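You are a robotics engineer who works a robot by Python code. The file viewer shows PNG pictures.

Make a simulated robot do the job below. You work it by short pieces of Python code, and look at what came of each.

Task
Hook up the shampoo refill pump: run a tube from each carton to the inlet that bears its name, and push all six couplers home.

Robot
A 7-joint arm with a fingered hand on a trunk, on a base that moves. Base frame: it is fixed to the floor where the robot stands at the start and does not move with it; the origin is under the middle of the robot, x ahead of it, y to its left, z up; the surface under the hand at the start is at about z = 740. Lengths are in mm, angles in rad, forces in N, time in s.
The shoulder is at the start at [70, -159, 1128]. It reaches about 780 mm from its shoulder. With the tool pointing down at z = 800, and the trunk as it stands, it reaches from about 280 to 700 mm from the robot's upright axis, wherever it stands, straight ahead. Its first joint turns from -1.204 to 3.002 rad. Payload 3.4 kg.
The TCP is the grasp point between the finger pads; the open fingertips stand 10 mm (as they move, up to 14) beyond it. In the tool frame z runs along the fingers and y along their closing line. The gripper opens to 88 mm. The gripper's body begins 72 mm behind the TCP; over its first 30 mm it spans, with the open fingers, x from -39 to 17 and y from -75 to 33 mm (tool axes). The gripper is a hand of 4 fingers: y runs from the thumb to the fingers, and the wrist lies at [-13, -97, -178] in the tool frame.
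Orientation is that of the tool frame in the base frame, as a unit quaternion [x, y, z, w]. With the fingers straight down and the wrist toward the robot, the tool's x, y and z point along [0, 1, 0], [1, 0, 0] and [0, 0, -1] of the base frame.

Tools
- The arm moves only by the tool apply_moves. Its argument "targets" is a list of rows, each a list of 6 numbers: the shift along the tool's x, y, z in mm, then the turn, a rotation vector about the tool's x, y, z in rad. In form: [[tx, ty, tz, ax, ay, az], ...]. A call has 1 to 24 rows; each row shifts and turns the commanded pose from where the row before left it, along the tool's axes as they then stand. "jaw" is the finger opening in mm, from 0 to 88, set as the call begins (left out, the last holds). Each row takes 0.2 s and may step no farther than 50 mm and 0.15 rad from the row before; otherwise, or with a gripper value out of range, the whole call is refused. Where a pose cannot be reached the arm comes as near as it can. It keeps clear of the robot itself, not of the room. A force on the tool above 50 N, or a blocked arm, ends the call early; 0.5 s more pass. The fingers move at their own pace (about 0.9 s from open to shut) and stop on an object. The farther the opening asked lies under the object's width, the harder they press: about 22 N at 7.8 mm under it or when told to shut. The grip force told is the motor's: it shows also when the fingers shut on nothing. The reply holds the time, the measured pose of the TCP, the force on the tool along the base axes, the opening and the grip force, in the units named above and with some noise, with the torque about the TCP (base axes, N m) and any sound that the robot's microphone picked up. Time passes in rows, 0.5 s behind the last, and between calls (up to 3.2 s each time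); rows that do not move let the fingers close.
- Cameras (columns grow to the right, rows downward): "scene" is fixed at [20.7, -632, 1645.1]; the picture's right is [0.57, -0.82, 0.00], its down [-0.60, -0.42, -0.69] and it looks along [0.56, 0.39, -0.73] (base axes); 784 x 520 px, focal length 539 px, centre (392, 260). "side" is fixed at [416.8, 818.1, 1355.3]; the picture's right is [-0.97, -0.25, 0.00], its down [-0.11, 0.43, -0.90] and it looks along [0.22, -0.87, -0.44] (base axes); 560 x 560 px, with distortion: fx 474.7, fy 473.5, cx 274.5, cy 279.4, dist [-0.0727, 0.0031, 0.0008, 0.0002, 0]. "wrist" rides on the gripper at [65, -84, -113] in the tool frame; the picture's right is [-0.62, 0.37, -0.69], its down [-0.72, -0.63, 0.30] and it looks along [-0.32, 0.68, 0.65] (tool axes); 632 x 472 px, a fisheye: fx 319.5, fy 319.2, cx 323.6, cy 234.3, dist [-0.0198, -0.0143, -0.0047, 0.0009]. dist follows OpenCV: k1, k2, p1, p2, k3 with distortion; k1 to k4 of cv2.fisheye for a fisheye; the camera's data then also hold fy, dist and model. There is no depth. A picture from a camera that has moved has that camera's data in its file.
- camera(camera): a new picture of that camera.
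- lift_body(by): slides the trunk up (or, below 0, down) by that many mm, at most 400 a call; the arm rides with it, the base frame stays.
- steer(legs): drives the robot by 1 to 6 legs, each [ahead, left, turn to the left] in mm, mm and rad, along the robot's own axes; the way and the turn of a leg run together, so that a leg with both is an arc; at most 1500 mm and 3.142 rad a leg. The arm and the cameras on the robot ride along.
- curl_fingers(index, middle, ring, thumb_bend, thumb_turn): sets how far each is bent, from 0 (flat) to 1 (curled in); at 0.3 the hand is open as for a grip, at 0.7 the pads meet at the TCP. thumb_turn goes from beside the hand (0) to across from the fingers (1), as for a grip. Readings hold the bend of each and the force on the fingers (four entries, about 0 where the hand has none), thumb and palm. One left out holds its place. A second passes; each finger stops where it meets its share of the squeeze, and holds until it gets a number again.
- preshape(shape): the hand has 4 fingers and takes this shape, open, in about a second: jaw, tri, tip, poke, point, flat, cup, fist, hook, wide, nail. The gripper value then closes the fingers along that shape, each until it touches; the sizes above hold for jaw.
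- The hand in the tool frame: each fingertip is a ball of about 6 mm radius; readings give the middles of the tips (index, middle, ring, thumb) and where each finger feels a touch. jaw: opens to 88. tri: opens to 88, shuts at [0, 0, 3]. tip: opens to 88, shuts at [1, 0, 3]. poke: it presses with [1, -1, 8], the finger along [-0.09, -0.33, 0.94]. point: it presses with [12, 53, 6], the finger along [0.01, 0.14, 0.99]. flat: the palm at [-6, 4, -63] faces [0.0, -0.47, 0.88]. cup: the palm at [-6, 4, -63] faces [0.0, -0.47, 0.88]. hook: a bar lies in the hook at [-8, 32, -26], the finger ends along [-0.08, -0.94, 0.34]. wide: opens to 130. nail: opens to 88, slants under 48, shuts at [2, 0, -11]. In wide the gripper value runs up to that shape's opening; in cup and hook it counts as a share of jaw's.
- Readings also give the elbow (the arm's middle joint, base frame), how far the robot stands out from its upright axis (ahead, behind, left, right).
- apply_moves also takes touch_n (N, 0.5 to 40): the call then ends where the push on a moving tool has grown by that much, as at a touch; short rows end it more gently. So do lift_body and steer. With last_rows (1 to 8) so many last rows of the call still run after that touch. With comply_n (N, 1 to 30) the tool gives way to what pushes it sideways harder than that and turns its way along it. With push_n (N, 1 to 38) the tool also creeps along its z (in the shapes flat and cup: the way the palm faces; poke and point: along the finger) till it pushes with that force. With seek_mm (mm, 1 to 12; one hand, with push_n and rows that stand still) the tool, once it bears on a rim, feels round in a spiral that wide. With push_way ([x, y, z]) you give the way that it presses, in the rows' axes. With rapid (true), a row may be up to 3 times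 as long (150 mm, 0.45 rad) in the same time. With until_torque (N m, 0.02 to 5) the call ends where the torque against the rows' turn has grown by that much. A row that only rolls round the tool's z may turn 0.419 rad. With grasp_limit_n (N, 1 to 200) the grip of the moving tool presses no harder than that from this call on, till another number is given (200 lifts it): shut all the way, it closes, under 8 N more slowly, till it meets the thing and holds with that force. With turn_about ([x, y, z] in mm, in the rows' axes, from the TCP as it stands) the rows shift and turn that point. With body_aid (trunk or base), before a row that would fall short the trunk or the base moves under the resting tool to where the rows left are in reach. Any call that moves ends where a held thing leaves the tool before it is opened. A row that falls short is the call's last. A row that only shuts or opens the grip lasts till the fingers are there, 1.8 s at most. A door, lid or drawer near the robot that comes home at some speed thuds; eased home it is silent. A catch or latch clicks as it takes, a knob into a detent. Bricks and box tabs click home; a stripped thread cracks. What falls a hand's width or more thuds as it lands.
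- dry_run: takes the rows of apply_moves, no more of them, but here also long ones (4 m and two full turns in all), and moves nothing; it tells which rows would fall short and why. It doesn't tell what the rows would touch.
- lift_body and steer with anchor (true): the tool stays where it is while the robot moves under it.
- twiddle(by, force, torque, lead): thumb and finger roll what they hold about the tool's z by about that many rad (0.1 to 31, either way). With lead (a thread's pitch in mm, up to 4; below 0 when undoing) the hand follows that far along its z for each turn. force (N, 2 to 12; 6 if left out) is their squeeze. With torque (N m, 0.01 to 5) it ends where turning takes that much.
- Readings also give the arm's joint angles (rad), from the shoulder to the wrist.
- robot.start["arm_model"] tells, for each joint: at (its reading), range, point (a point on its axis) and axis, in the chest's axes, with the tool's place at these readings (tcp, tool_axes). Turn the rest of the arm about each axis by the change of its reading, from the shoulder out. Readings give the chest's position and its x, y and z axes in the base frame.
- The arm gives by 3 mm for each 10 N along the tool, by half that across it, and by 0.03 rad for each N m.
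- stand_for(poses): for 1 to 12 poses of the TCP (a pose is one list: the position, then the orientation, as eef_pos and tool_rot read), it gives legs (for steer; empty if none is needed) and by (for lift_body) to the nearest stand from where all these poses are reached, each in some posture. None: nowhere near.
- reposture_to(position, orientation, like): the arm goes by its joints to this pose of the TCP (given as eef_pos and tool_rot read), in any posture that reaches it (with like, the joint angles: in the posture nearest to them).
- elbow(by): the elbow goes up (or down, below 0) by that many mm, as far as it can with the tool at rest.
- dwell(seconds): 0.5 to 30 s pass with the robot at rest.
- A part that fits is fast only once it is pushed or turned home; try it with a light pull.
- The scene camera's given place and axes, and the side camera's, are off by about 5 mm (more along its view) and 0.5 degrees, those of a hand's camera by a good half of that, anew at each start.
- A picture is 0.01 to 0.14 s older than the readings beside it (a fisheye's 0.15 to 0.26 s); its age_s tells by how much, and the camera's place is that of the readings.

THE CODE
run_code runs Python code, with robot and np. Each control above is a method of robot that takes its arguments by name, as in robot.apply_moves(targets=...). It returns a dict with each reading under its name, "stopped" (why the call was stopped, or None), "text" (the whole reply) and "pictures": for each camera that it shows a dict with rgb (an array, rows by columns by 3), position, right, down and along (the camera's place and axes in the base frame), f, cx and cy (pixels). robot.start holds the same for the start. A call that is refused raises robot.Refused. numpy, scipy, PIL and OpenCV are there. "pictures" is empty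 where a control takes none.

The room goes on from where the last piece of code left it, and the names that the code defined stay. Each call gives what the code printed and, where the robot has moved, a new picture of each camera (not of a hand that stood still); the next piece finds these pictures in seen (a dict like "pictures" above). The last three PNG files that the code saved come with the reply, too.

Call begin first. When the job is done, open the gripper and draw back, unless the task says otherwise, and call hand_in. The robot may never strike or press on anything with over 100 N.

Request:
begin()

```text
The code runs in /workdir/runs/start0.
time_s: 0.0
eef_pos: [539.1, -103.6, 1120.1]
tool_rot: [0.707, 0.707, 0.001, 0.0]
ft_force: [0.0, 0.2, 0.6]
torque: [-0.02, -0.03, 0.03]
opening: 87.6
grasp_force: 0.1
shape: jaw
bend: [0.3, 0.3, 0.3, 0.3, 0.97]
finger forces: [0.1, 0.0, 0.1, 0.0, 0.0, 0.0]
fingertips: [[4.5, 49.2, 1.4], [-9.0, 49.8, 3.1], [-22.9, 49.2, -0.5], [-0.6, -50.8, 0.4]]
joint angles: [2.906, -0.143, 0.023, 1.745, 0.152, -0.511, -0.009]
elbow: [161.8, -119.1, 1390.6]
trunk travel left (down, up): [-750.0, 90.0]
robot x, y, heading: [-1.3, -1.2, -0.003]
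stands out: [603.0, 225.0, 222.0, 222.0]
chest position: [0.3, -0.3, 1126.2]
chest axes: [[1.0, 0.0, -0.0004], [0.0, 1.0, 0.0007], [0.0004, -0.0007, 1.0]]
at 0 s; pictures: scene, wrist, side
```

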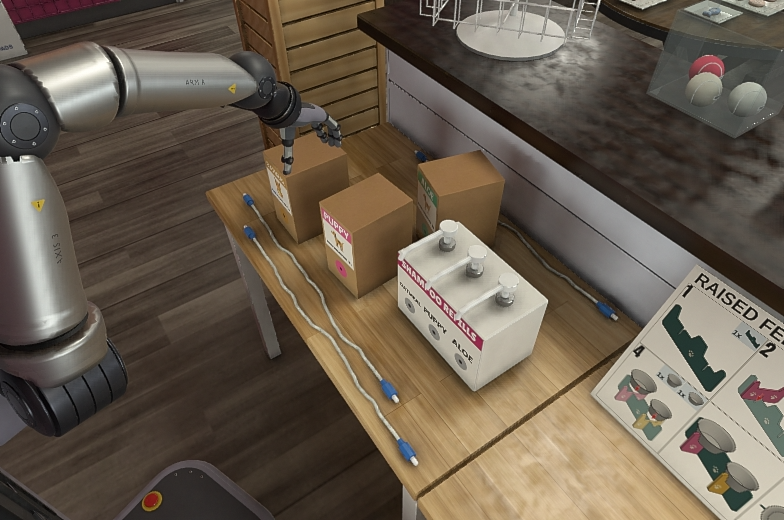

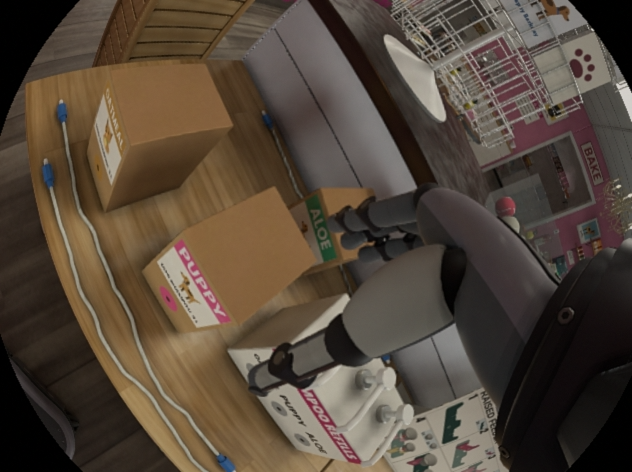

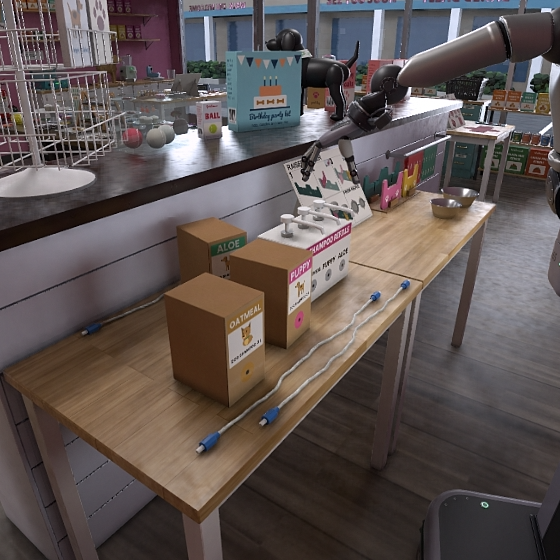

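```python
import numpy as np, cv2, json
from PIL import Image
s=robot.start
print(s.keys())
for k,p in s['pictures'].items():
    print(k,{a:(b if a!='rgb' else b.shape) for a,b in p.items()})
print(s['arm_model'])
def crop(rgb,box,sc,name):
    x0,y0,x1,y1=box
    im=Image.fromarray(rgb[y0:y1,x0:x1]).resize(((x1-x0)*sc,(y1-y0)*sc),Image.BICUBIC)
    im.save(name)
P=s['pictures']
crop(P['scene']['rgb'],(190,110,660,510),3,'a.png')
crop(P['side']['rgb'],(0,190,440,530),3,'b.png')
crop(P['wrist']['rgb'],(0,0,632,472),2,'c.png')
```

```text
dict_keys(['stopped', 'text', 'time_s', 'eef_pos', 'tool_rot', 'ft_force', 'torque', 'opening', 'grasp_force', 'shape', 'bend', 'finger forces', 'fingertips', 'joint angles', 'elbow', 'trunk travel left (down, up)', 'robot x, y, heading', 'stands out', 'chest position', 'chest axes', 'pictures', 'arm_model'])
scene {'position': array([  20.7, -632. , 1645.1]), 'right': array([ 0.575 , -0.8182,  0.    ]), 'down': array([-0.5959, -0.4188, -0.6852]), 'along': array([ 0.5606,  0.394 , -0.7284]), 'f': 539.0, 'cx': 392.0, 'cy': 260.0, 'age_s': 0.041, 'rgb': (520, 784, 3)}
wrist {'position': array([ 455.6,  -39.1, 1232.9]), 'right': array([ 0.3685, -0.6207,  0.6921]), 'down': array([-0.6302, -0.714 , -0.3049]), 'along': array([ 0.6835, -0.3239, -0.6543]), 'f': 319.5, 'cx': 323.6, 'cy': 234.3, 'fy': 319.2, 'dist': array([-0.0198, -0.0143, -0.0047,  0.0009]), 'model': 'fisheye', 'age_s': 0.198, 'rgb': (472, 632, 3)}
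side {'position': array([ 416.8,  818.1, 1355.3]), 'right': array([-0.9687, -0.2483,  0.    ]), 'down': array([-0.1098,  0.4285, -0.8969]), 'along': array([ 0.2227, -0.8688, -0.4423]), 'f': 474.7, 'cx': 274.5, 'cy': 279.4, 'fy': 473.5, 'dist': array([-0.0727,  0.0031,  0.0008,  0.0002,  0.    ]), 'model': 'radial', 'age_s': 0.037, 'rgb': (560, 560, 3)}
{'at': [2.9051, -0.14294, 0.02199, 1.74585, 0.15219, -0.51225, -0.00873], 'range': [[-1.15192, 2.96706], [-0.40143, 2.56563], [-2.56563, 2.56563], [0.03491, 2.51327], [-2.86234, 2.86234], [-2.00713, 2.00713], [-3.00197, 3.00197]], 'point': [[69.5, -91.4, 0.4], [69.5, -158.0, 0.4], [88.9, -146.0, 81.2], [162.0, -117.4, 262.8], [259.0, -113.6, 251.2], [441.1, -114.3, 171.6], [474.3, -114.3, 127.6]], 'axis': [[0.0, -1.0, 0.0007], [0.9723, -0.0002, -0.2338], [0.2314, 0.1431, 0.9623], [-0.0547, 0.9895, -0.134], [0.9162, -0.0036, -0.4008], [-0.0061, -1.0, -0.005], [0.6022, 0.0003, -0.7984]], 'slides': [False, False, False, False, False, False, False], 'tcp': [538.1, -101.6, -6.2], 'tool_axes': [[-0.0009, 1.0, -0.0003], [1.0, 0.0009, 0.0005], [0.0005, -0.0003, -1.0]]}
at 0 s; pictures: a.png, b.png, c.png
```

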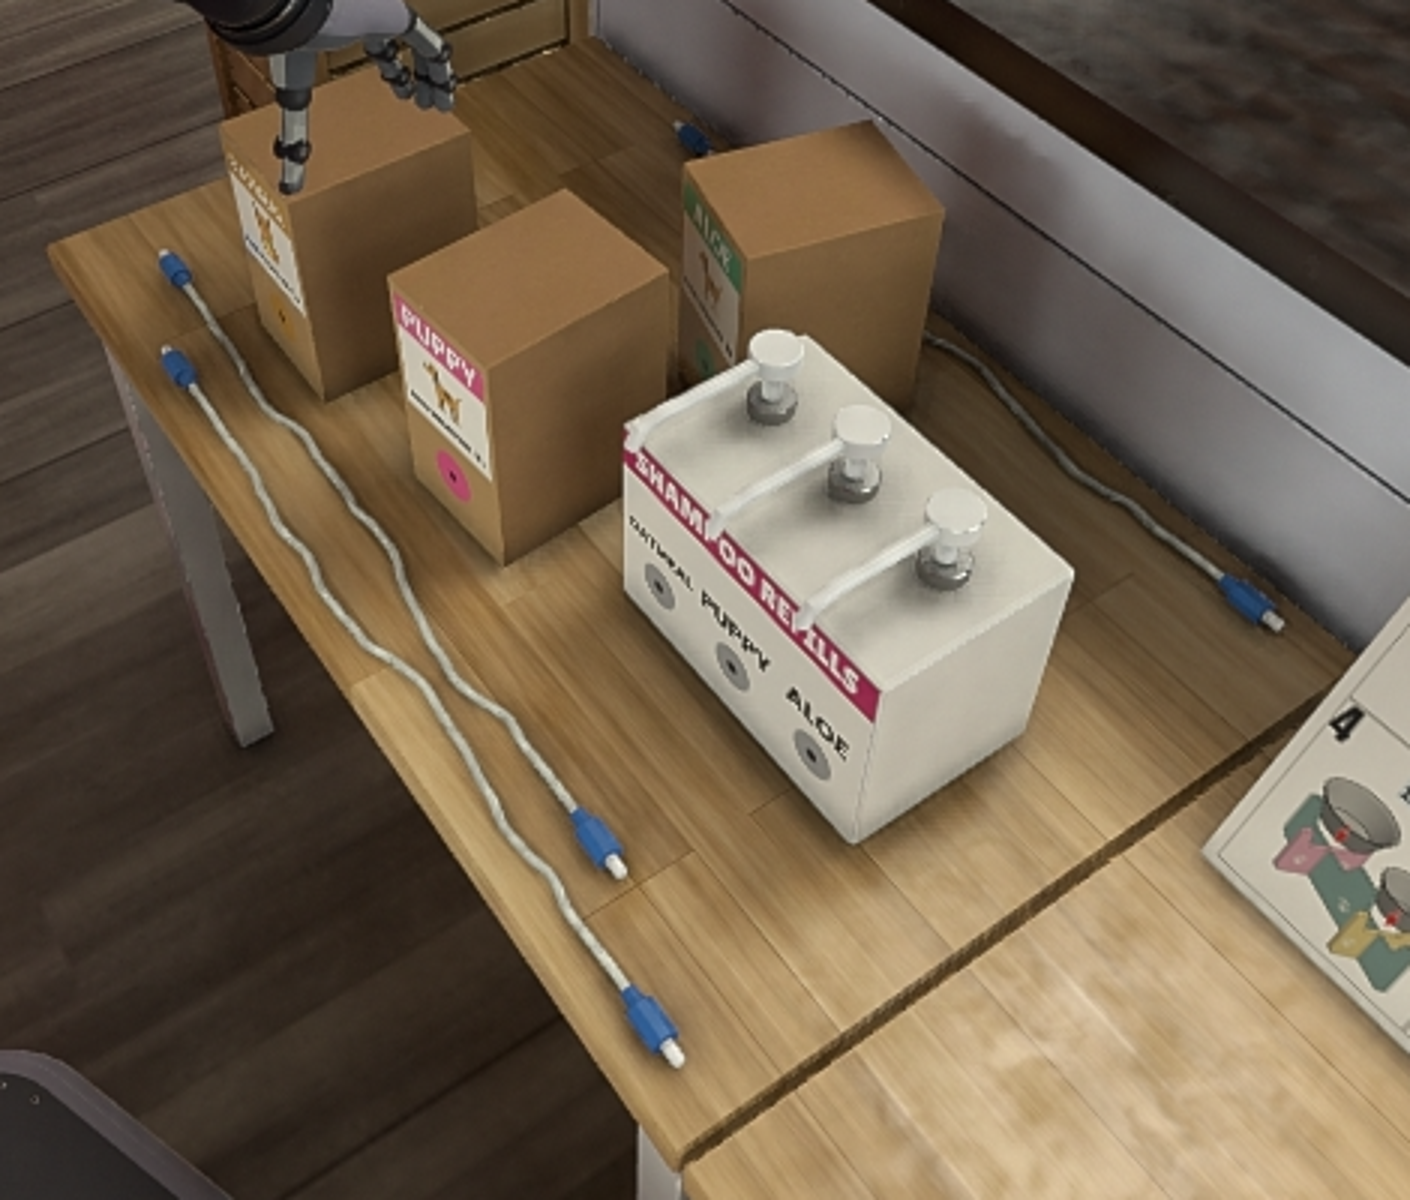

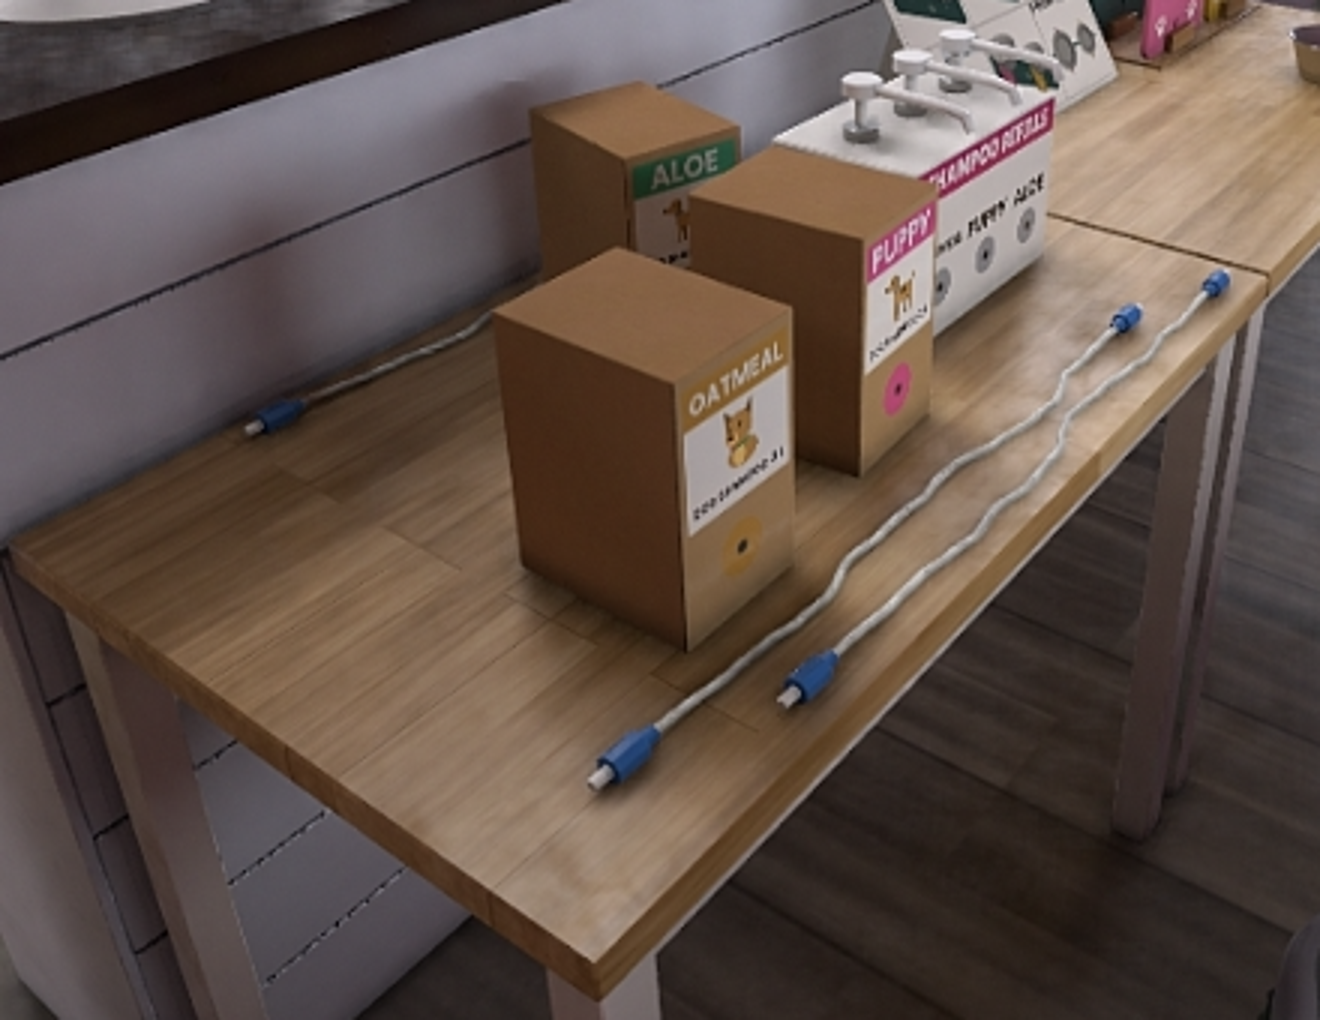

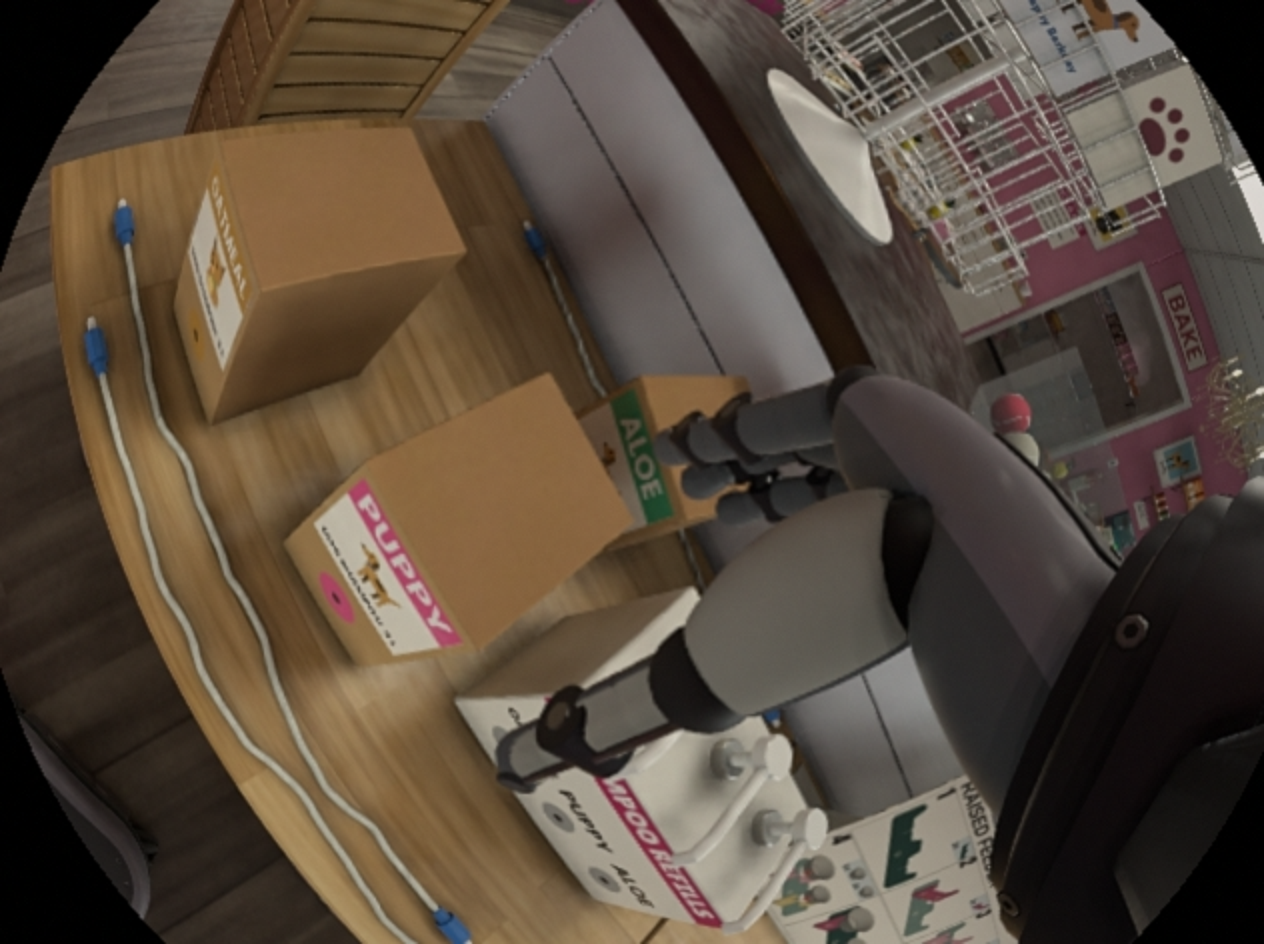

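```python
from scipy.spatial.transform import Rotation as Rot
from scipy.optimize import least_squares
np.set_printoptions(precision=2,suppress=True,linewidth=150)
def camR(p):
    R=np.array([p['right'],p['down'],p['along']],float)
    u,_,vt=np.linalg.svd(R); return u@vt
def ray(p,uv):
    uv=np.array(uv,float).reshape(1,1,2)
    K=np.array([[p['f'],0,p['cx']],[0,p.get('fy',p['f']),p['cy']],[0,0,1]])
    m=p.get('model')
    if m=='fisheye':
        x=(uv[0,0,0]-p['cx'])/p['f']; y=(uv[0,0,1]-p['cy'])/p['fy']
        td=np.hypot(x,y); k=p['dist']; t=td
        for _ in range(30):
            t=td/(1+k[0]*t**2+k[1]*t**4+k[2]*t**6+k[3]*t**8)
        d=np.array([np.sin(t)*x/max(td,1e-9),np.sin(t)*y/max(td,1e-9),np.cos(t)])
    else:
        n=cv2.undistortPoints(uv,K,np.array(p['dist'],float) if m else None)[0,0]
        d=np.array([n[0],n[1],1.]); d/=np.linalg.norm(d)
    return np.array(p['position'],float),camR(p).T@d
def proj(p,X):
    X=np.array(X,float); one=X.ndim==1; X=X.reshape(-1,3)
    c=(X-p['position'])@camR(p).T
    m=p.get('model'); fy=p.get('fy',p['f'])
    if m=='fisheye':
        r=np.hypot(c[:,0],c[:,1])+1e-12; t=np.arctan2(r,c[:,2]); k=p['dist']
        td=t*(1+k[0]*t**2+k[1]*t**4+k[2]*t**6+k[3]*t**8)
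        x=td*c[:,0]/r; y=td*c[:,1]/r
    else:
        x=c[:,0]/c[:,2]; y=c[:,1]/c[:,2]
        if m:
            k1,k2,p1,p2,k3=p['dist']; r2=x*x+y*y; g=1+k1*r2+k2*r2**2+k3*r2**3
            x,y=x*g+2*p1*x*y+p2*(r2+2*x*x),y*g+p1*(r2+2*y*y)+2*p2*x*y
    o=np.stack([p['f']*x+p['cx'],fy*y+p['cy']],1)
    return o[0] if one else o
def onz(p,uv,z):
    o,d=ray(p,uv); return o+d*(z-o[2])/d[2]
def tri(obs):
    A=np.zeros((3,3));b=np.zeros(3);rs=[ray(p,uv) for p,uv in obs]
    for o,d in rs:
        M=np.eye(3)-np.outer(d,d);A+=M;b+=M@o
    X=np.linalg.solve(A,b)
    return X,np.array([np.linalg.norm(np.cross(X-o,d)) for o,d in rs])
def un(box,sc,uv): return (box[0]+(uv[0]+.5)/sc-.5, box[1]+(uv[1]+.5)/sc-.5)
A_=lambda *uv:(P['scene'],un((190,110),3,uv)); B_=lambda *uv:(P['side'],un((0,190),3,uv)); C_=lambda *uv:(P['wrist'],un((0,0),2,uv))
pts={
'puppy hole':[A_(453,477),B_(898,389),C_(336,597)],
'oat hole':[A_(282,317),B_(742,546),C_(195,335)],
'in oat':[A_(659,586),B_(940,287)],
'in puppy':[A_(732,666),B_(986,255),C_(559,817)],
'in aloe':[A_(811,755),B_(1027,225),C_(605,882)],
'puppy top FL':[A_(388,273),B_(863,240),C_(367,463)],
'puppy top FR':[A_(490,366),B_(938,181),C_(476,652)],
'puppy top BL':[A_(566,189),B_(690,189),C_(550,374)],
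'puppy top BR':[A_(668,270),B_(775,147),C_(633,523)],
'puppy bot FR':[A_(505,565),B_(929,416),C_(358,667)],
'oat top FL':[A_(221,124),B_(672,383),C_(220,137)],
'oat top FR':[A_(304,196),B_(792,308),C_(260,290)],
'oat top BR':[A_(469,131),B_(618,246),C_(465,252)],
'oat bot FR':[A_(326,402),B_(793,565),C_(212,423)],
'aloe top FL':[A_(684,163),B_(626,158),C_(639,377)],
'aloe top FR':[A_(745,257),B_(740,126),C_(686,527)],
'aloe top BL':[A_(873,120),B_(531,109),C_(747,377)],
'aloe top BR':[A_(944,212),B_(641,81)],
'pump top FR':[A_(882,684),B_(1054,90)],
'pump bot FR':[A_(855,843),B_(1043,257)],
'pump top BL':[A_(806,335),B_(775,137),C_(696,590)],
'table FL':[A_(48,246),B_(600,962),C_(53,168)],
'table FR':[A_(680,1150),B_(1268,277)],
'A left':[A_(175,268),B_(628,755),C_(124,224)],
'A left tip':[A_(164,253),B_(593,783),C_(123,201)],
'B left':[A_(180,368),B_(812,677),C_(96,350)],
'B left tip':[A_(167,350),B_(783,702),C_(91,320)],
'A right':[A_(598,838),B_(1126,318)],
'B right':[A_(648,1018),B_(1216,284)],
'C left':[A_(692,140),B_(280,414),C_(536,242)],
}
for k,o in pts.items():
    X,e=tri(o); print(k,X,e)
for k,uv in {'pump bot FL':(625,592),'pump bot BR':(1026,735),'aloe bot BR':(912,410),'table BR':(1352,660),'table BL':(592,36)}.items(): print(k,onz(*A_(*uv),740))
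for k,uv in {'C right':(1247,600),'C right tip':(1280,626),'A right tip':(621,876),'B right tip':(679,1064)}.items(): print(k,onz(*A_(*uv),749))
```

```text
puppy hole [592.67 -96.99 794.37] [0.92 1.04 0.46]
oat hole [648.49 118.05 793.87] [2.01 2.27 2.1 ]
in oat [ 592.99 -272.25  795.65] [0.08 0.08]
in puppy [ 564.71 -346.54  795.4 ] [1.09 0.8  0.6 ]
in aloe [ 535.73 -421.6   795.5 ] [1.32 0.2  1.46]
puppy top FL [609.06 -43.3  943.72] [2.4  1.7  2.83]
puppy top FR [ 576.48 -151.13  944.93] [0.77 1.84 2.53]
puppy top BL [748.09 -86.5  946.36] [0.66 2.61 2.6 ]
puppy top BR [ 715.82 -192.44  944.44] [1.93 0.56 2.06]
puppy bot FR [ 578.28 -150.19  742.71] [2.53 1.97 2.15]
oat top FL [670.3  170.6  942.33] [1.57 1.43 0.93]
oat top FR [632.92  61.93 942.04] [6.01 1.88 4.19]
oat top BR [765.01  12.33 944.06] [1.82 2.36 2.97]
oat bot FR [631.47  65.73 743.59] [1.69 0.52 1.71]
aloe top FL [ 819.34 -137.64  944.78] [2.15 1.52 3.59]
aloe top FR [ 754.03 -229.75  945.04] [3.73 2.84 5.78]
aloe top BL [ 940.7  -222.93  945.4 ] [2.81 0.32 2.98]
aloe top BR [ 876.35 -314.15  946.27] [0.49 0.49]
pump top FR [ 523.23 -461.2   918.74] [0.22 0.22]
pump bot FR [ 524.66 -463.81  745.16] [3.03 3.03]
pump top BL [ 742.96 -285.1   915.21] [1.52 0.73 2.24]
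table FL [638.75 393.29 741.97] [3.2  1.65 2.26]
table FR [ 307.45 -476.61  743.16] [2.76 2.76]
A left [671.02 269.14 753.67] [2.4  1.53 2.48]
A left tip [682.14 293.51 752.52] [2.68 1.97 1.81]
B left [587.   179.3  752.43] [1.79 1.37 1.83]
B left tip [597.54 204.6  751.85] [1.97 2.13 1.13]
A right [ 434.1  -334.17  754.27] [0.61 0.61]
B right [ 356.31 -423.73  754.53] [1.05 1.05]
C left [1067.3     6.44  758.58] [2.28 2.56 4.24]
pump bot FL [ 612.19 -231.93  740.  ]
pump bot BR [ 665.82 -516.37  740.  ]
aloe bot BR [ 891.65 -313.39  740.  ]
table BR [ 849.98 -673.1   740.  ]
table BL [1180.85  201.92  740.  ]
C right [ 850.87 -596.26  749.  ]
C right tip [ 841.87 -622.92  749.  ]
A right tip [ 424.09 -358.94  749.  ]
B right tip [ 347.44 -451.73  749.  ]
at 0 s; pictures: none, as the robot has not moved
```

```python
import time,datetime
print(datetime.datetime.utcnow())
ang=np.radians(-20.8)
U=np.array([np.cos(ang),np.sin(ang),0]);V=np.array([-np.sin(ang),np.cos(ang),0]);Z=np.array([0,0,1.])
TW=np.stack([U,V,Z],1)
T2B=lambda p:TW@np.array(p,float)
B2T=lambda p:TW.T@np.array(p,float)
for k,o in {'spout1':[A_(634,443),B_(969,130)],'spout2':[A_(715,528),B_(1016,103)],'spout3':[A_(806,625),B_(1061,78)],'head1':[A_(776,347),B_(862,78),C_(0,0)][:2],'head3':[A_(956,510),B_(958,35),C_(812,828)]}.items():
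    X,e=tri(o);print(k,B2T(X),e)
# counter edge: plane-plane intersection
def line2(p1,a1,b1,p2,a2,b2):
    o1,d1=ray(p1,a1);_,e1=ray(p1,b1);o2,d2=ray(p2,a2);_,e2=ray(p2,b2)
    n2=np.cross(d2,e2)
    return [B2T(o1+d*((o2-o1)@n2)/(d@n2)) for d in (d1,e1)]
r=robot.preshape(shape='tri'); print(r['text'])
r=robot.apply_moves(targets=[[0]*6]*4,jaw=20); print(r['text'])
Q=r['pictures']
crop(P['scene']['rgb'],(330,0,784,330),3,'a.png')
crop(P['side']['rgb'],(0,60,560,420),2,'b.png')
crop(Q['side']['rgb'],(270,40,450,220),6,'c.png')
```

```text
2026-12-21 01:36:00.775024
spout1 [629.17 -42.74 946.14] [0.23 0.23]
spout2 [ 629.29 -123.22  946.08] [0.26 0.26]
spout3 [ 628.37 -206.06  946.29] [0.53 0.53]
head1 [734.17 -43.12 969.84] [0. 0.]
head3 [ 734.56 -201.39  966.25] [2.46 2.37 3.78]
time_s: 0.9
eef_pos: [538.9, -103.5, 1120.6]
tool_rot: [0.706, 0.708, 0.001, 0.0]
ft_force: [-0.5, 0.2, 0.8]
torque: [0.02, 0.01, -0.01]
opening: 86.5
grasp_force: 0.0
shape: tri
bend: [0.31, 0.3, 0.92, 0.3, 0.97]
finger forces: [0.0, 0.1, 0.0, 0.0, 0.0, 0.0]
fingertips: [[7.2, 48.9, 1.7], [-7.4, 50.6, 2.9], [-21.1, -6.0, -41.9], [-0.6, -50.8, 0.4]]
joint angles: [2.906, -0.143, 0.023, 1.745, 0.152, -0.515, -0.009]
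elbow: [162.9, -121.1, 1391.2]
trunk travel left (down, up): [-750.0, 90.0]
robot x, y, heading: [-1.3, -1.2, -0.003]
stands out: [603.0, 225.0, 222.0, 222.0]
chest position: [0.3, -0.3, 1126.2]
chest axes: [[1.0, 0.0, -0.0004], [0.0, 1.0, 0.0007], [0.0004, -0.0007, 1.0]]
time_s: 3.5
eef_pos: [538.8, -103.5, 1120.1]
tool_rot: [0.706, 0.708, 0.0, -0.001]
ft_force: [-0.5, 0.0, 0.6]
mean force: [-0.1, -0.2, -0.1]
torque: [-0.03, 0.05, -0.01]
opening: 20.2
grasp_force: 0.1
shape: tri
bend: [0.61, 0.61, 0.95, 0.61, 1.0]
finger forces: [0.0, 0.0, 0.0, 0.0, 0.1, 0.0]
fingertips: [[6.7, 14.8, 3.1], [-6.7, 16.0, 3.0], [-20.8, -5.9, -47.5], [-0.2, -15.8, 2.4]]
joint angles: [2.906, -0.143, 0.023, 1.747, 0.152, -0.513, -0.009]
elbow: [162.9, -121.1, 1391.2]
joints allow a turn about the tool's z of: [0.175, -2.269]
trunk travel left (down, up): [-750.0, 90.0]
robot x, y, heading: [-1.3, -1.2, -0.003]
stands out: [587.0, 225.0, 222.0, 222.0]
chest position: [0.3, -0.3, 1126.2]
chest axes: [[1.0, 0.0, -0.0004], [0.0, 1.0, 0.0007], [0.0004, -0.0007, 1.0]]
Traceback (most recent call last):
  File "code3", line 21, in <module>
    crop(Q['side']['rgb'],(270,40,450,220),6,'c.png')
         ~^^^^^^^^
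KeyError: 'side'
at 3 s; pictures: scene, wrist, side, a.png, b.png
```

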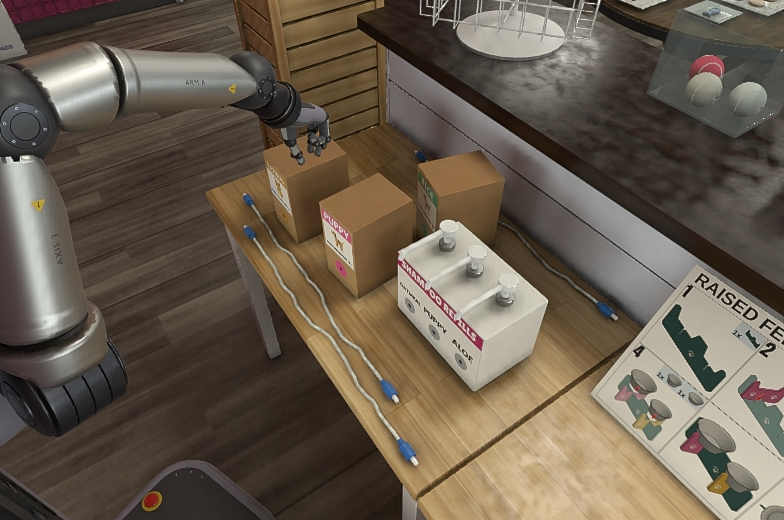

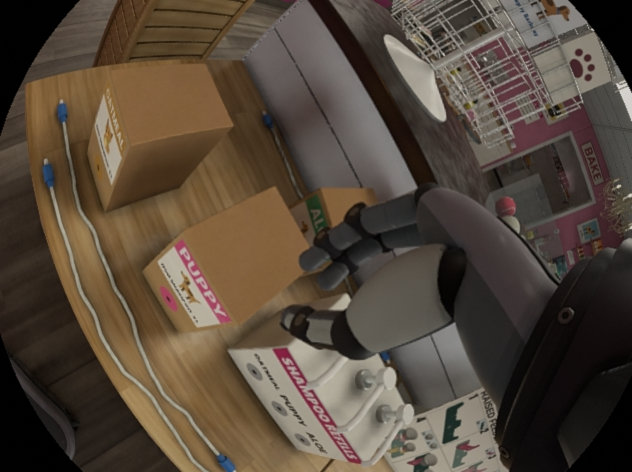

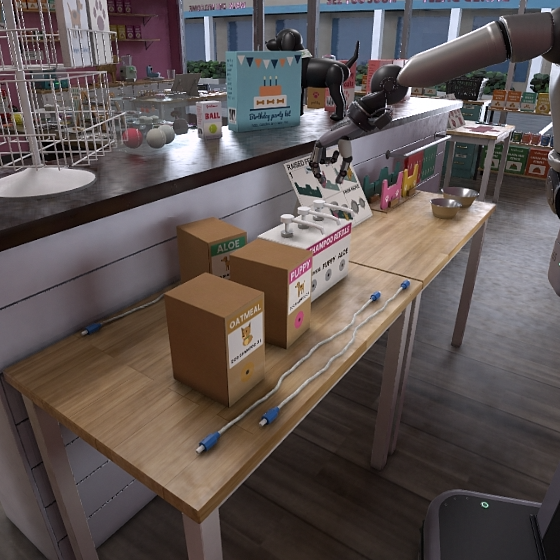

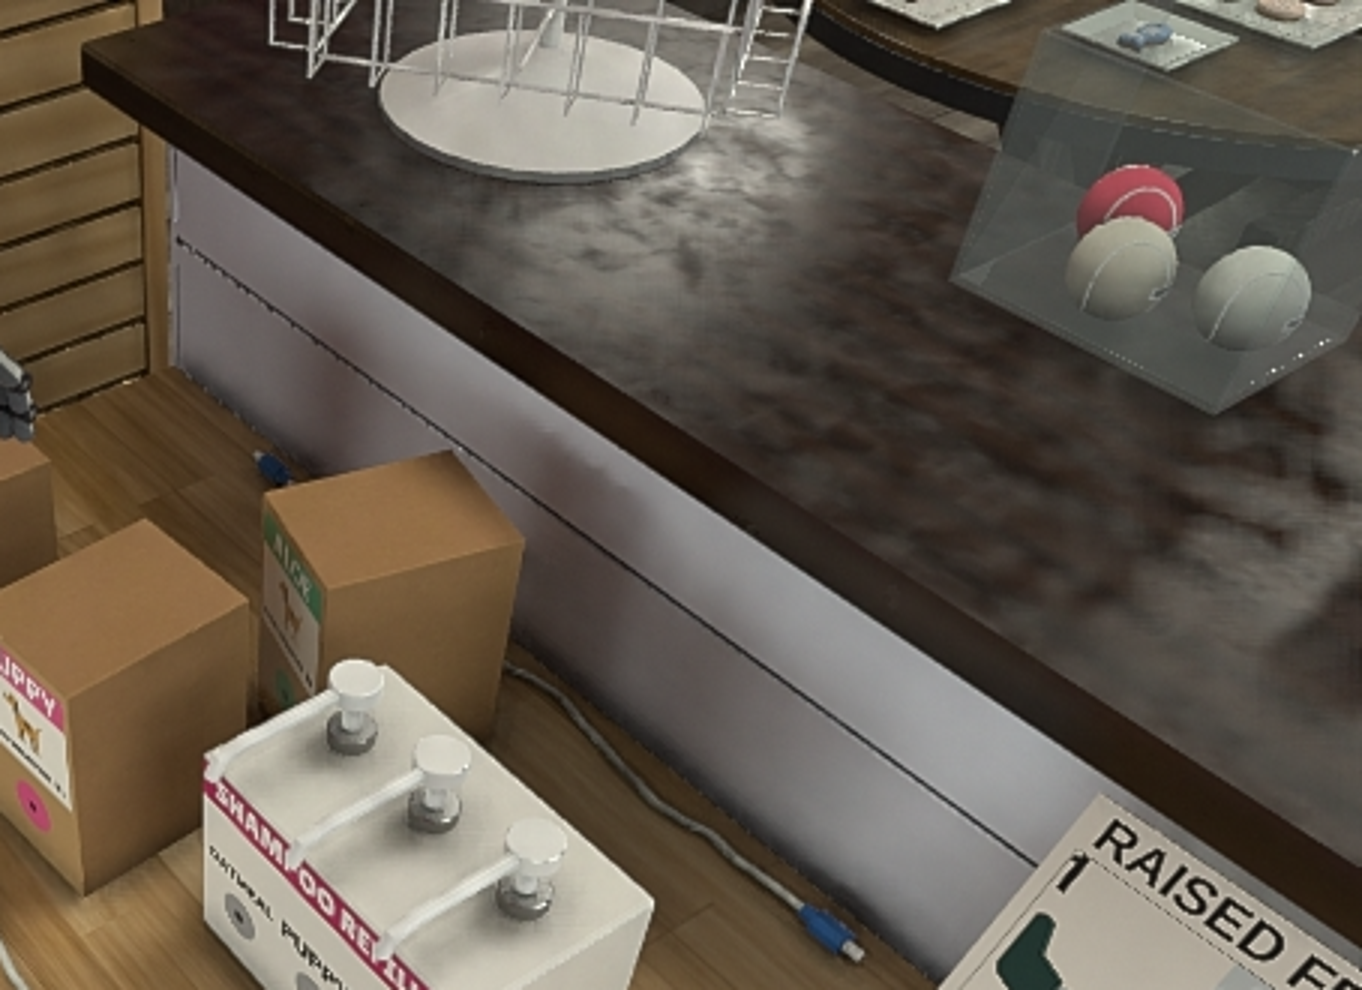

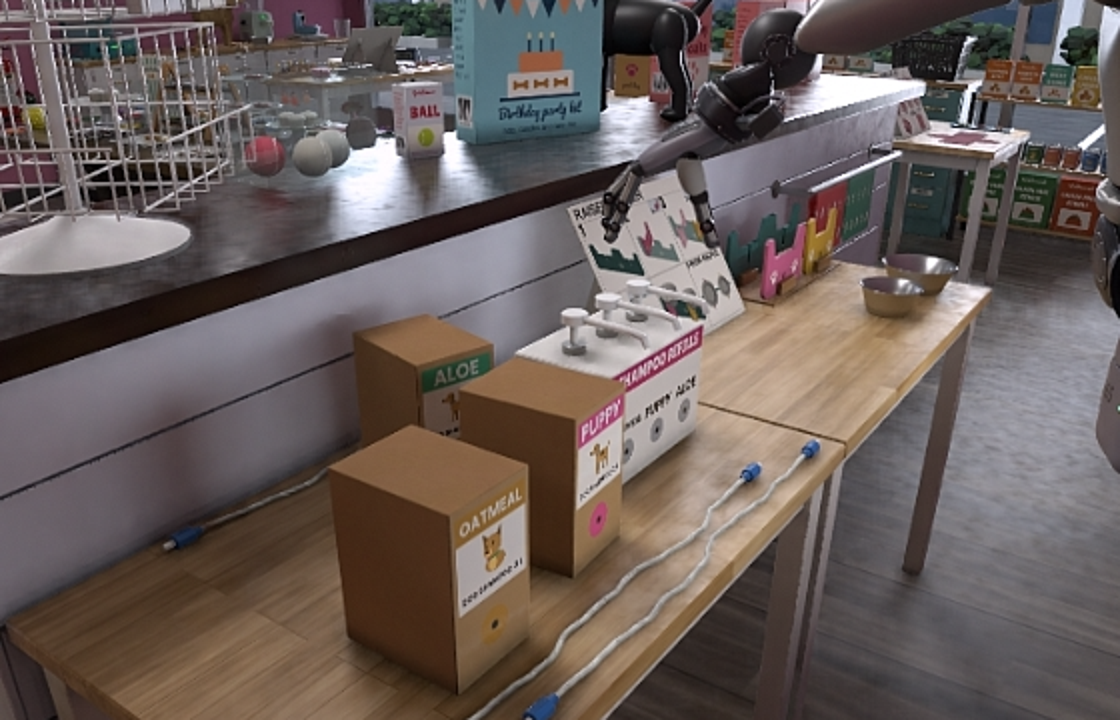

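```python
a=lambda *uv:un((330,0),3,uv); b=lambda *uv:un((0,60),2,uv)
print(line2(P['scene'],a(83,47),a(1362,862),P['side'],b(0,342),b(600,168)))
print(line2(P['scene'],a(83,82),a(1362,945),P['side'],b(0,383),b(560,204)))
print(Q.keys(),seen.keys())
crop(seen['side']['rgb'],(270,40,450,220),6,'a.png')
crop(seen['scene']['rgb'],(210,30,370,190),6,'b.png')
crop(seen['wrist']['rgb'],(232,150,532,400),4,'c.png')
```

```text
[array([ 962.85,  638.36, 1063.82]), array([ 989.11, -483.28, 1056.28])]
[array([ 975.15,  662.09, 1022.2 ]), array([ 990.16, -505.38, 1014.56])]
dict_keys([]) dict_keys(['scene', 'wrist', 'side'])
at 3 s; pictures: a.png, b.png, c.png
```

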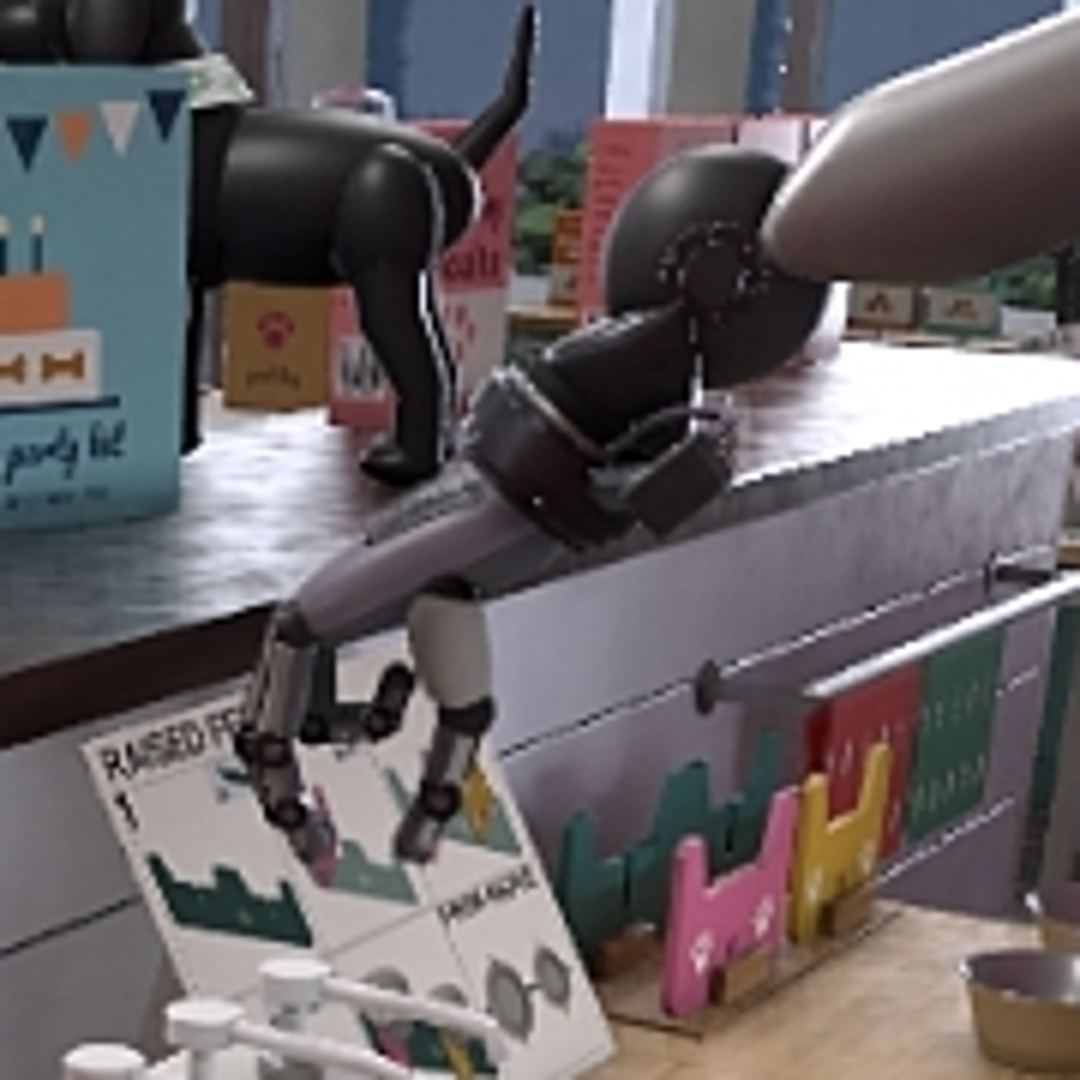

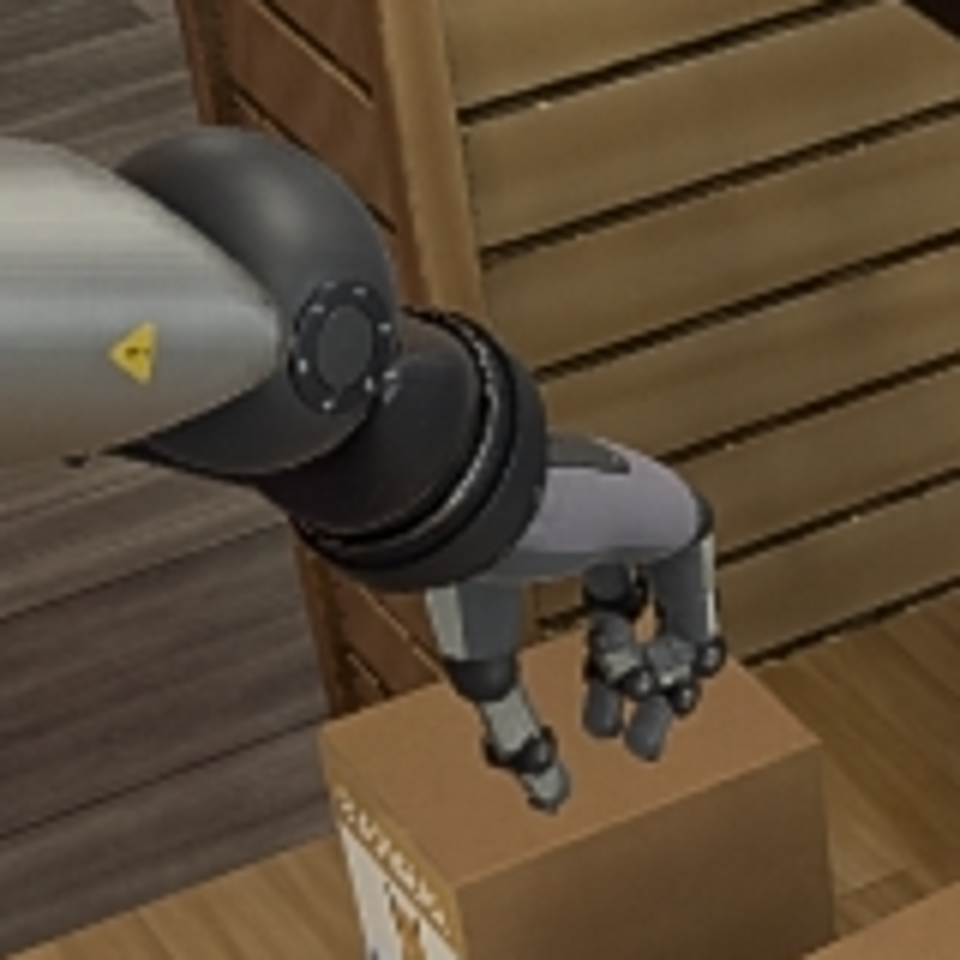

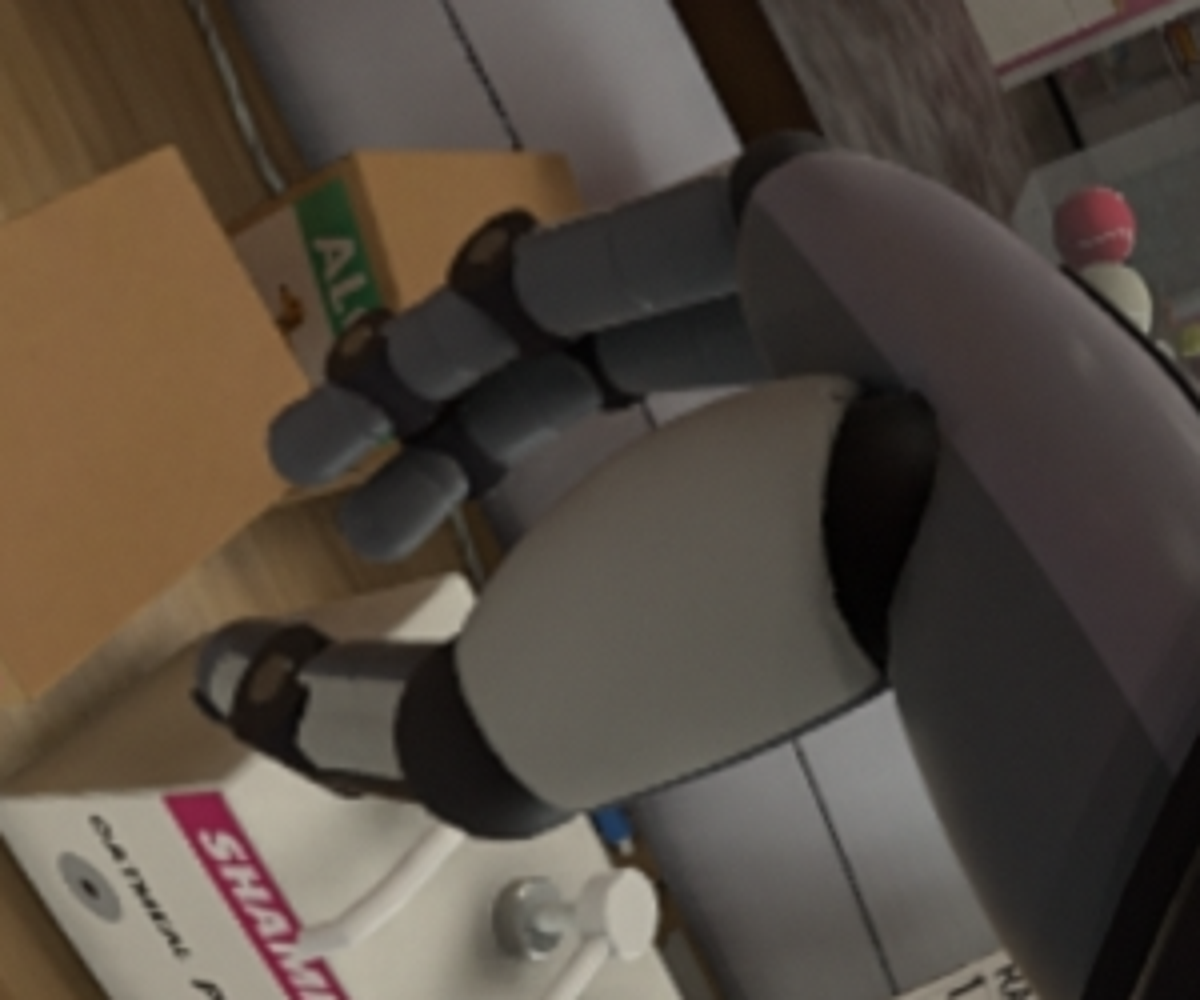

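```python
AM=robot.start['arm_model']
Q0=np.array(AM['at']);RNG=np.array(AM['range']);PT=np.array(AM['point']);AX=np.array(AM['axis']);AX/=np.linalg.norm(AX,axis=1)[:,None]
R0=np.array(AM['tool_axes']).T; u_,_,vt_=np.linalg.svd(R0);R0=u_@vt_
def fk(q):
    R=np.eye(3);t=np.zeros(3);ps=[];ax=[]
    for i in range(7):
        ps.append(R@PT[i]+t);ax.append(R@AX[i])
        Ri=Rot.from_rotvec(AX[i]*(q[i]-Q0[i])).as_matrix()
        t=t+R@(PT[i]-Ri@PT[i]);R=R@Ri
    return R@np.array(AM['tcp'])+t,R@R0,np.array(ps),np.array(ax)
S={}
def upd(r):
    S['r']=r;S['p']=np.array(r['eef_pos']);S['R']=Rot.from_quat(r['tool_rot']).as_matrix()
    return r
upd(r)
def chest(r=None):
    r=r or S['r'];return np.array(r['chest position']),np.array(r['chest axes']).T
def seg(a,b,r0,r1,n):
    return [list(np.array(a)*(1-t)+np.array(b)*t)+[r0*(1-t)+r1*t] for t in np.linspace(0,1,n)]
def handS(op=20):
    h=op/2+6;g=(op-20)/2
    s=[]
    for x0,x1 in ((6.7,9),(-6.7,-10)):
        s+=seg((x0,h,3),(x1,31+g*.5,-30),6,8,5)+seg((x1,31+g*.5,-30),(x1,20,-66),8,9,4)
    s+=seg((-28,22,-34),(-29,17,-66),8,9,4)+seg((-28,22,-34),(-21,-6,-45),8,6,4)
    s+=seg((0,-h,2.4),(2,-32-g*.6,-35),6.5,9,5)+seg((2,-32-g*.6,-35),(3,-27,-72),11,13,4)
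    for x in (5,-10,-25): s+=seg((x,14,-70),(x*.7-4,-35,-100),13,17,5)
    s+=seg((-13,-50,-115),(-13,-97,-178),36,36,4)+[[-13,-97,-178,43]]
    s+=[[66,-90,-118,20],[68,-102,-128,20],[40,-75,-115,18]]
    return np.array(s,float)
def armS(q,r=None):
    c,C=chest(r);_,_,ps,_=fk(q);ps=ps@C.T+c
    return np.array(seg(ps[1],ps[3],70,60,6)+seg(ps[3],ps[4],60,55,3)+seg(ps[4],ps[5],52,36,6))
def drawS(p,sph,sc=1,col=(0,255,0),im=None):
    if im is None: im=cv2.resize(p['rgb'],None,fx=sc,fy=sc,interpolation=cv2.INTER_CUBIC)
    for s in sph:
        uv=proj(p,s[:3]);d=np.linalg.norm(s[:3]-p['position'])
        cv2.circle(im,tuple(int(round((a+.5)*sc-.5)) for a in uv),int(p['f']*s[3]/d*sc),col,1,cv2.LINE_AA)
    return im
def world(sph,p,R):
    o=sph.copy();o[:,:3]=sph[:,:3]@R.T+p;return o
hs=world(handS(20),S['p'],S['R']);ar=armS(r['joint angles'])
Image.fromarray(drawS(seen['side'],np.vstack([hs,ar]),5)[0:1000,1400:2800]).save('a.png')
Image.fromarray(drawS(seen['scene'],np.vstack([hs,ar]),4)[100:800,0:1450]).save('b.png')
Image.fromarray(drawS(seen['wrist'],hs[:-8],2)).save('c.png')
c,C=chest();p,R,_,_=fk(r['joint angles']);print(C@p+c,S['p'])
```

```text
[ 537.91 -101.54 1119.57] [ 538.8 -103.5 1120.1]
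at 3 s; pictures: a.png, b.png, c.png
```

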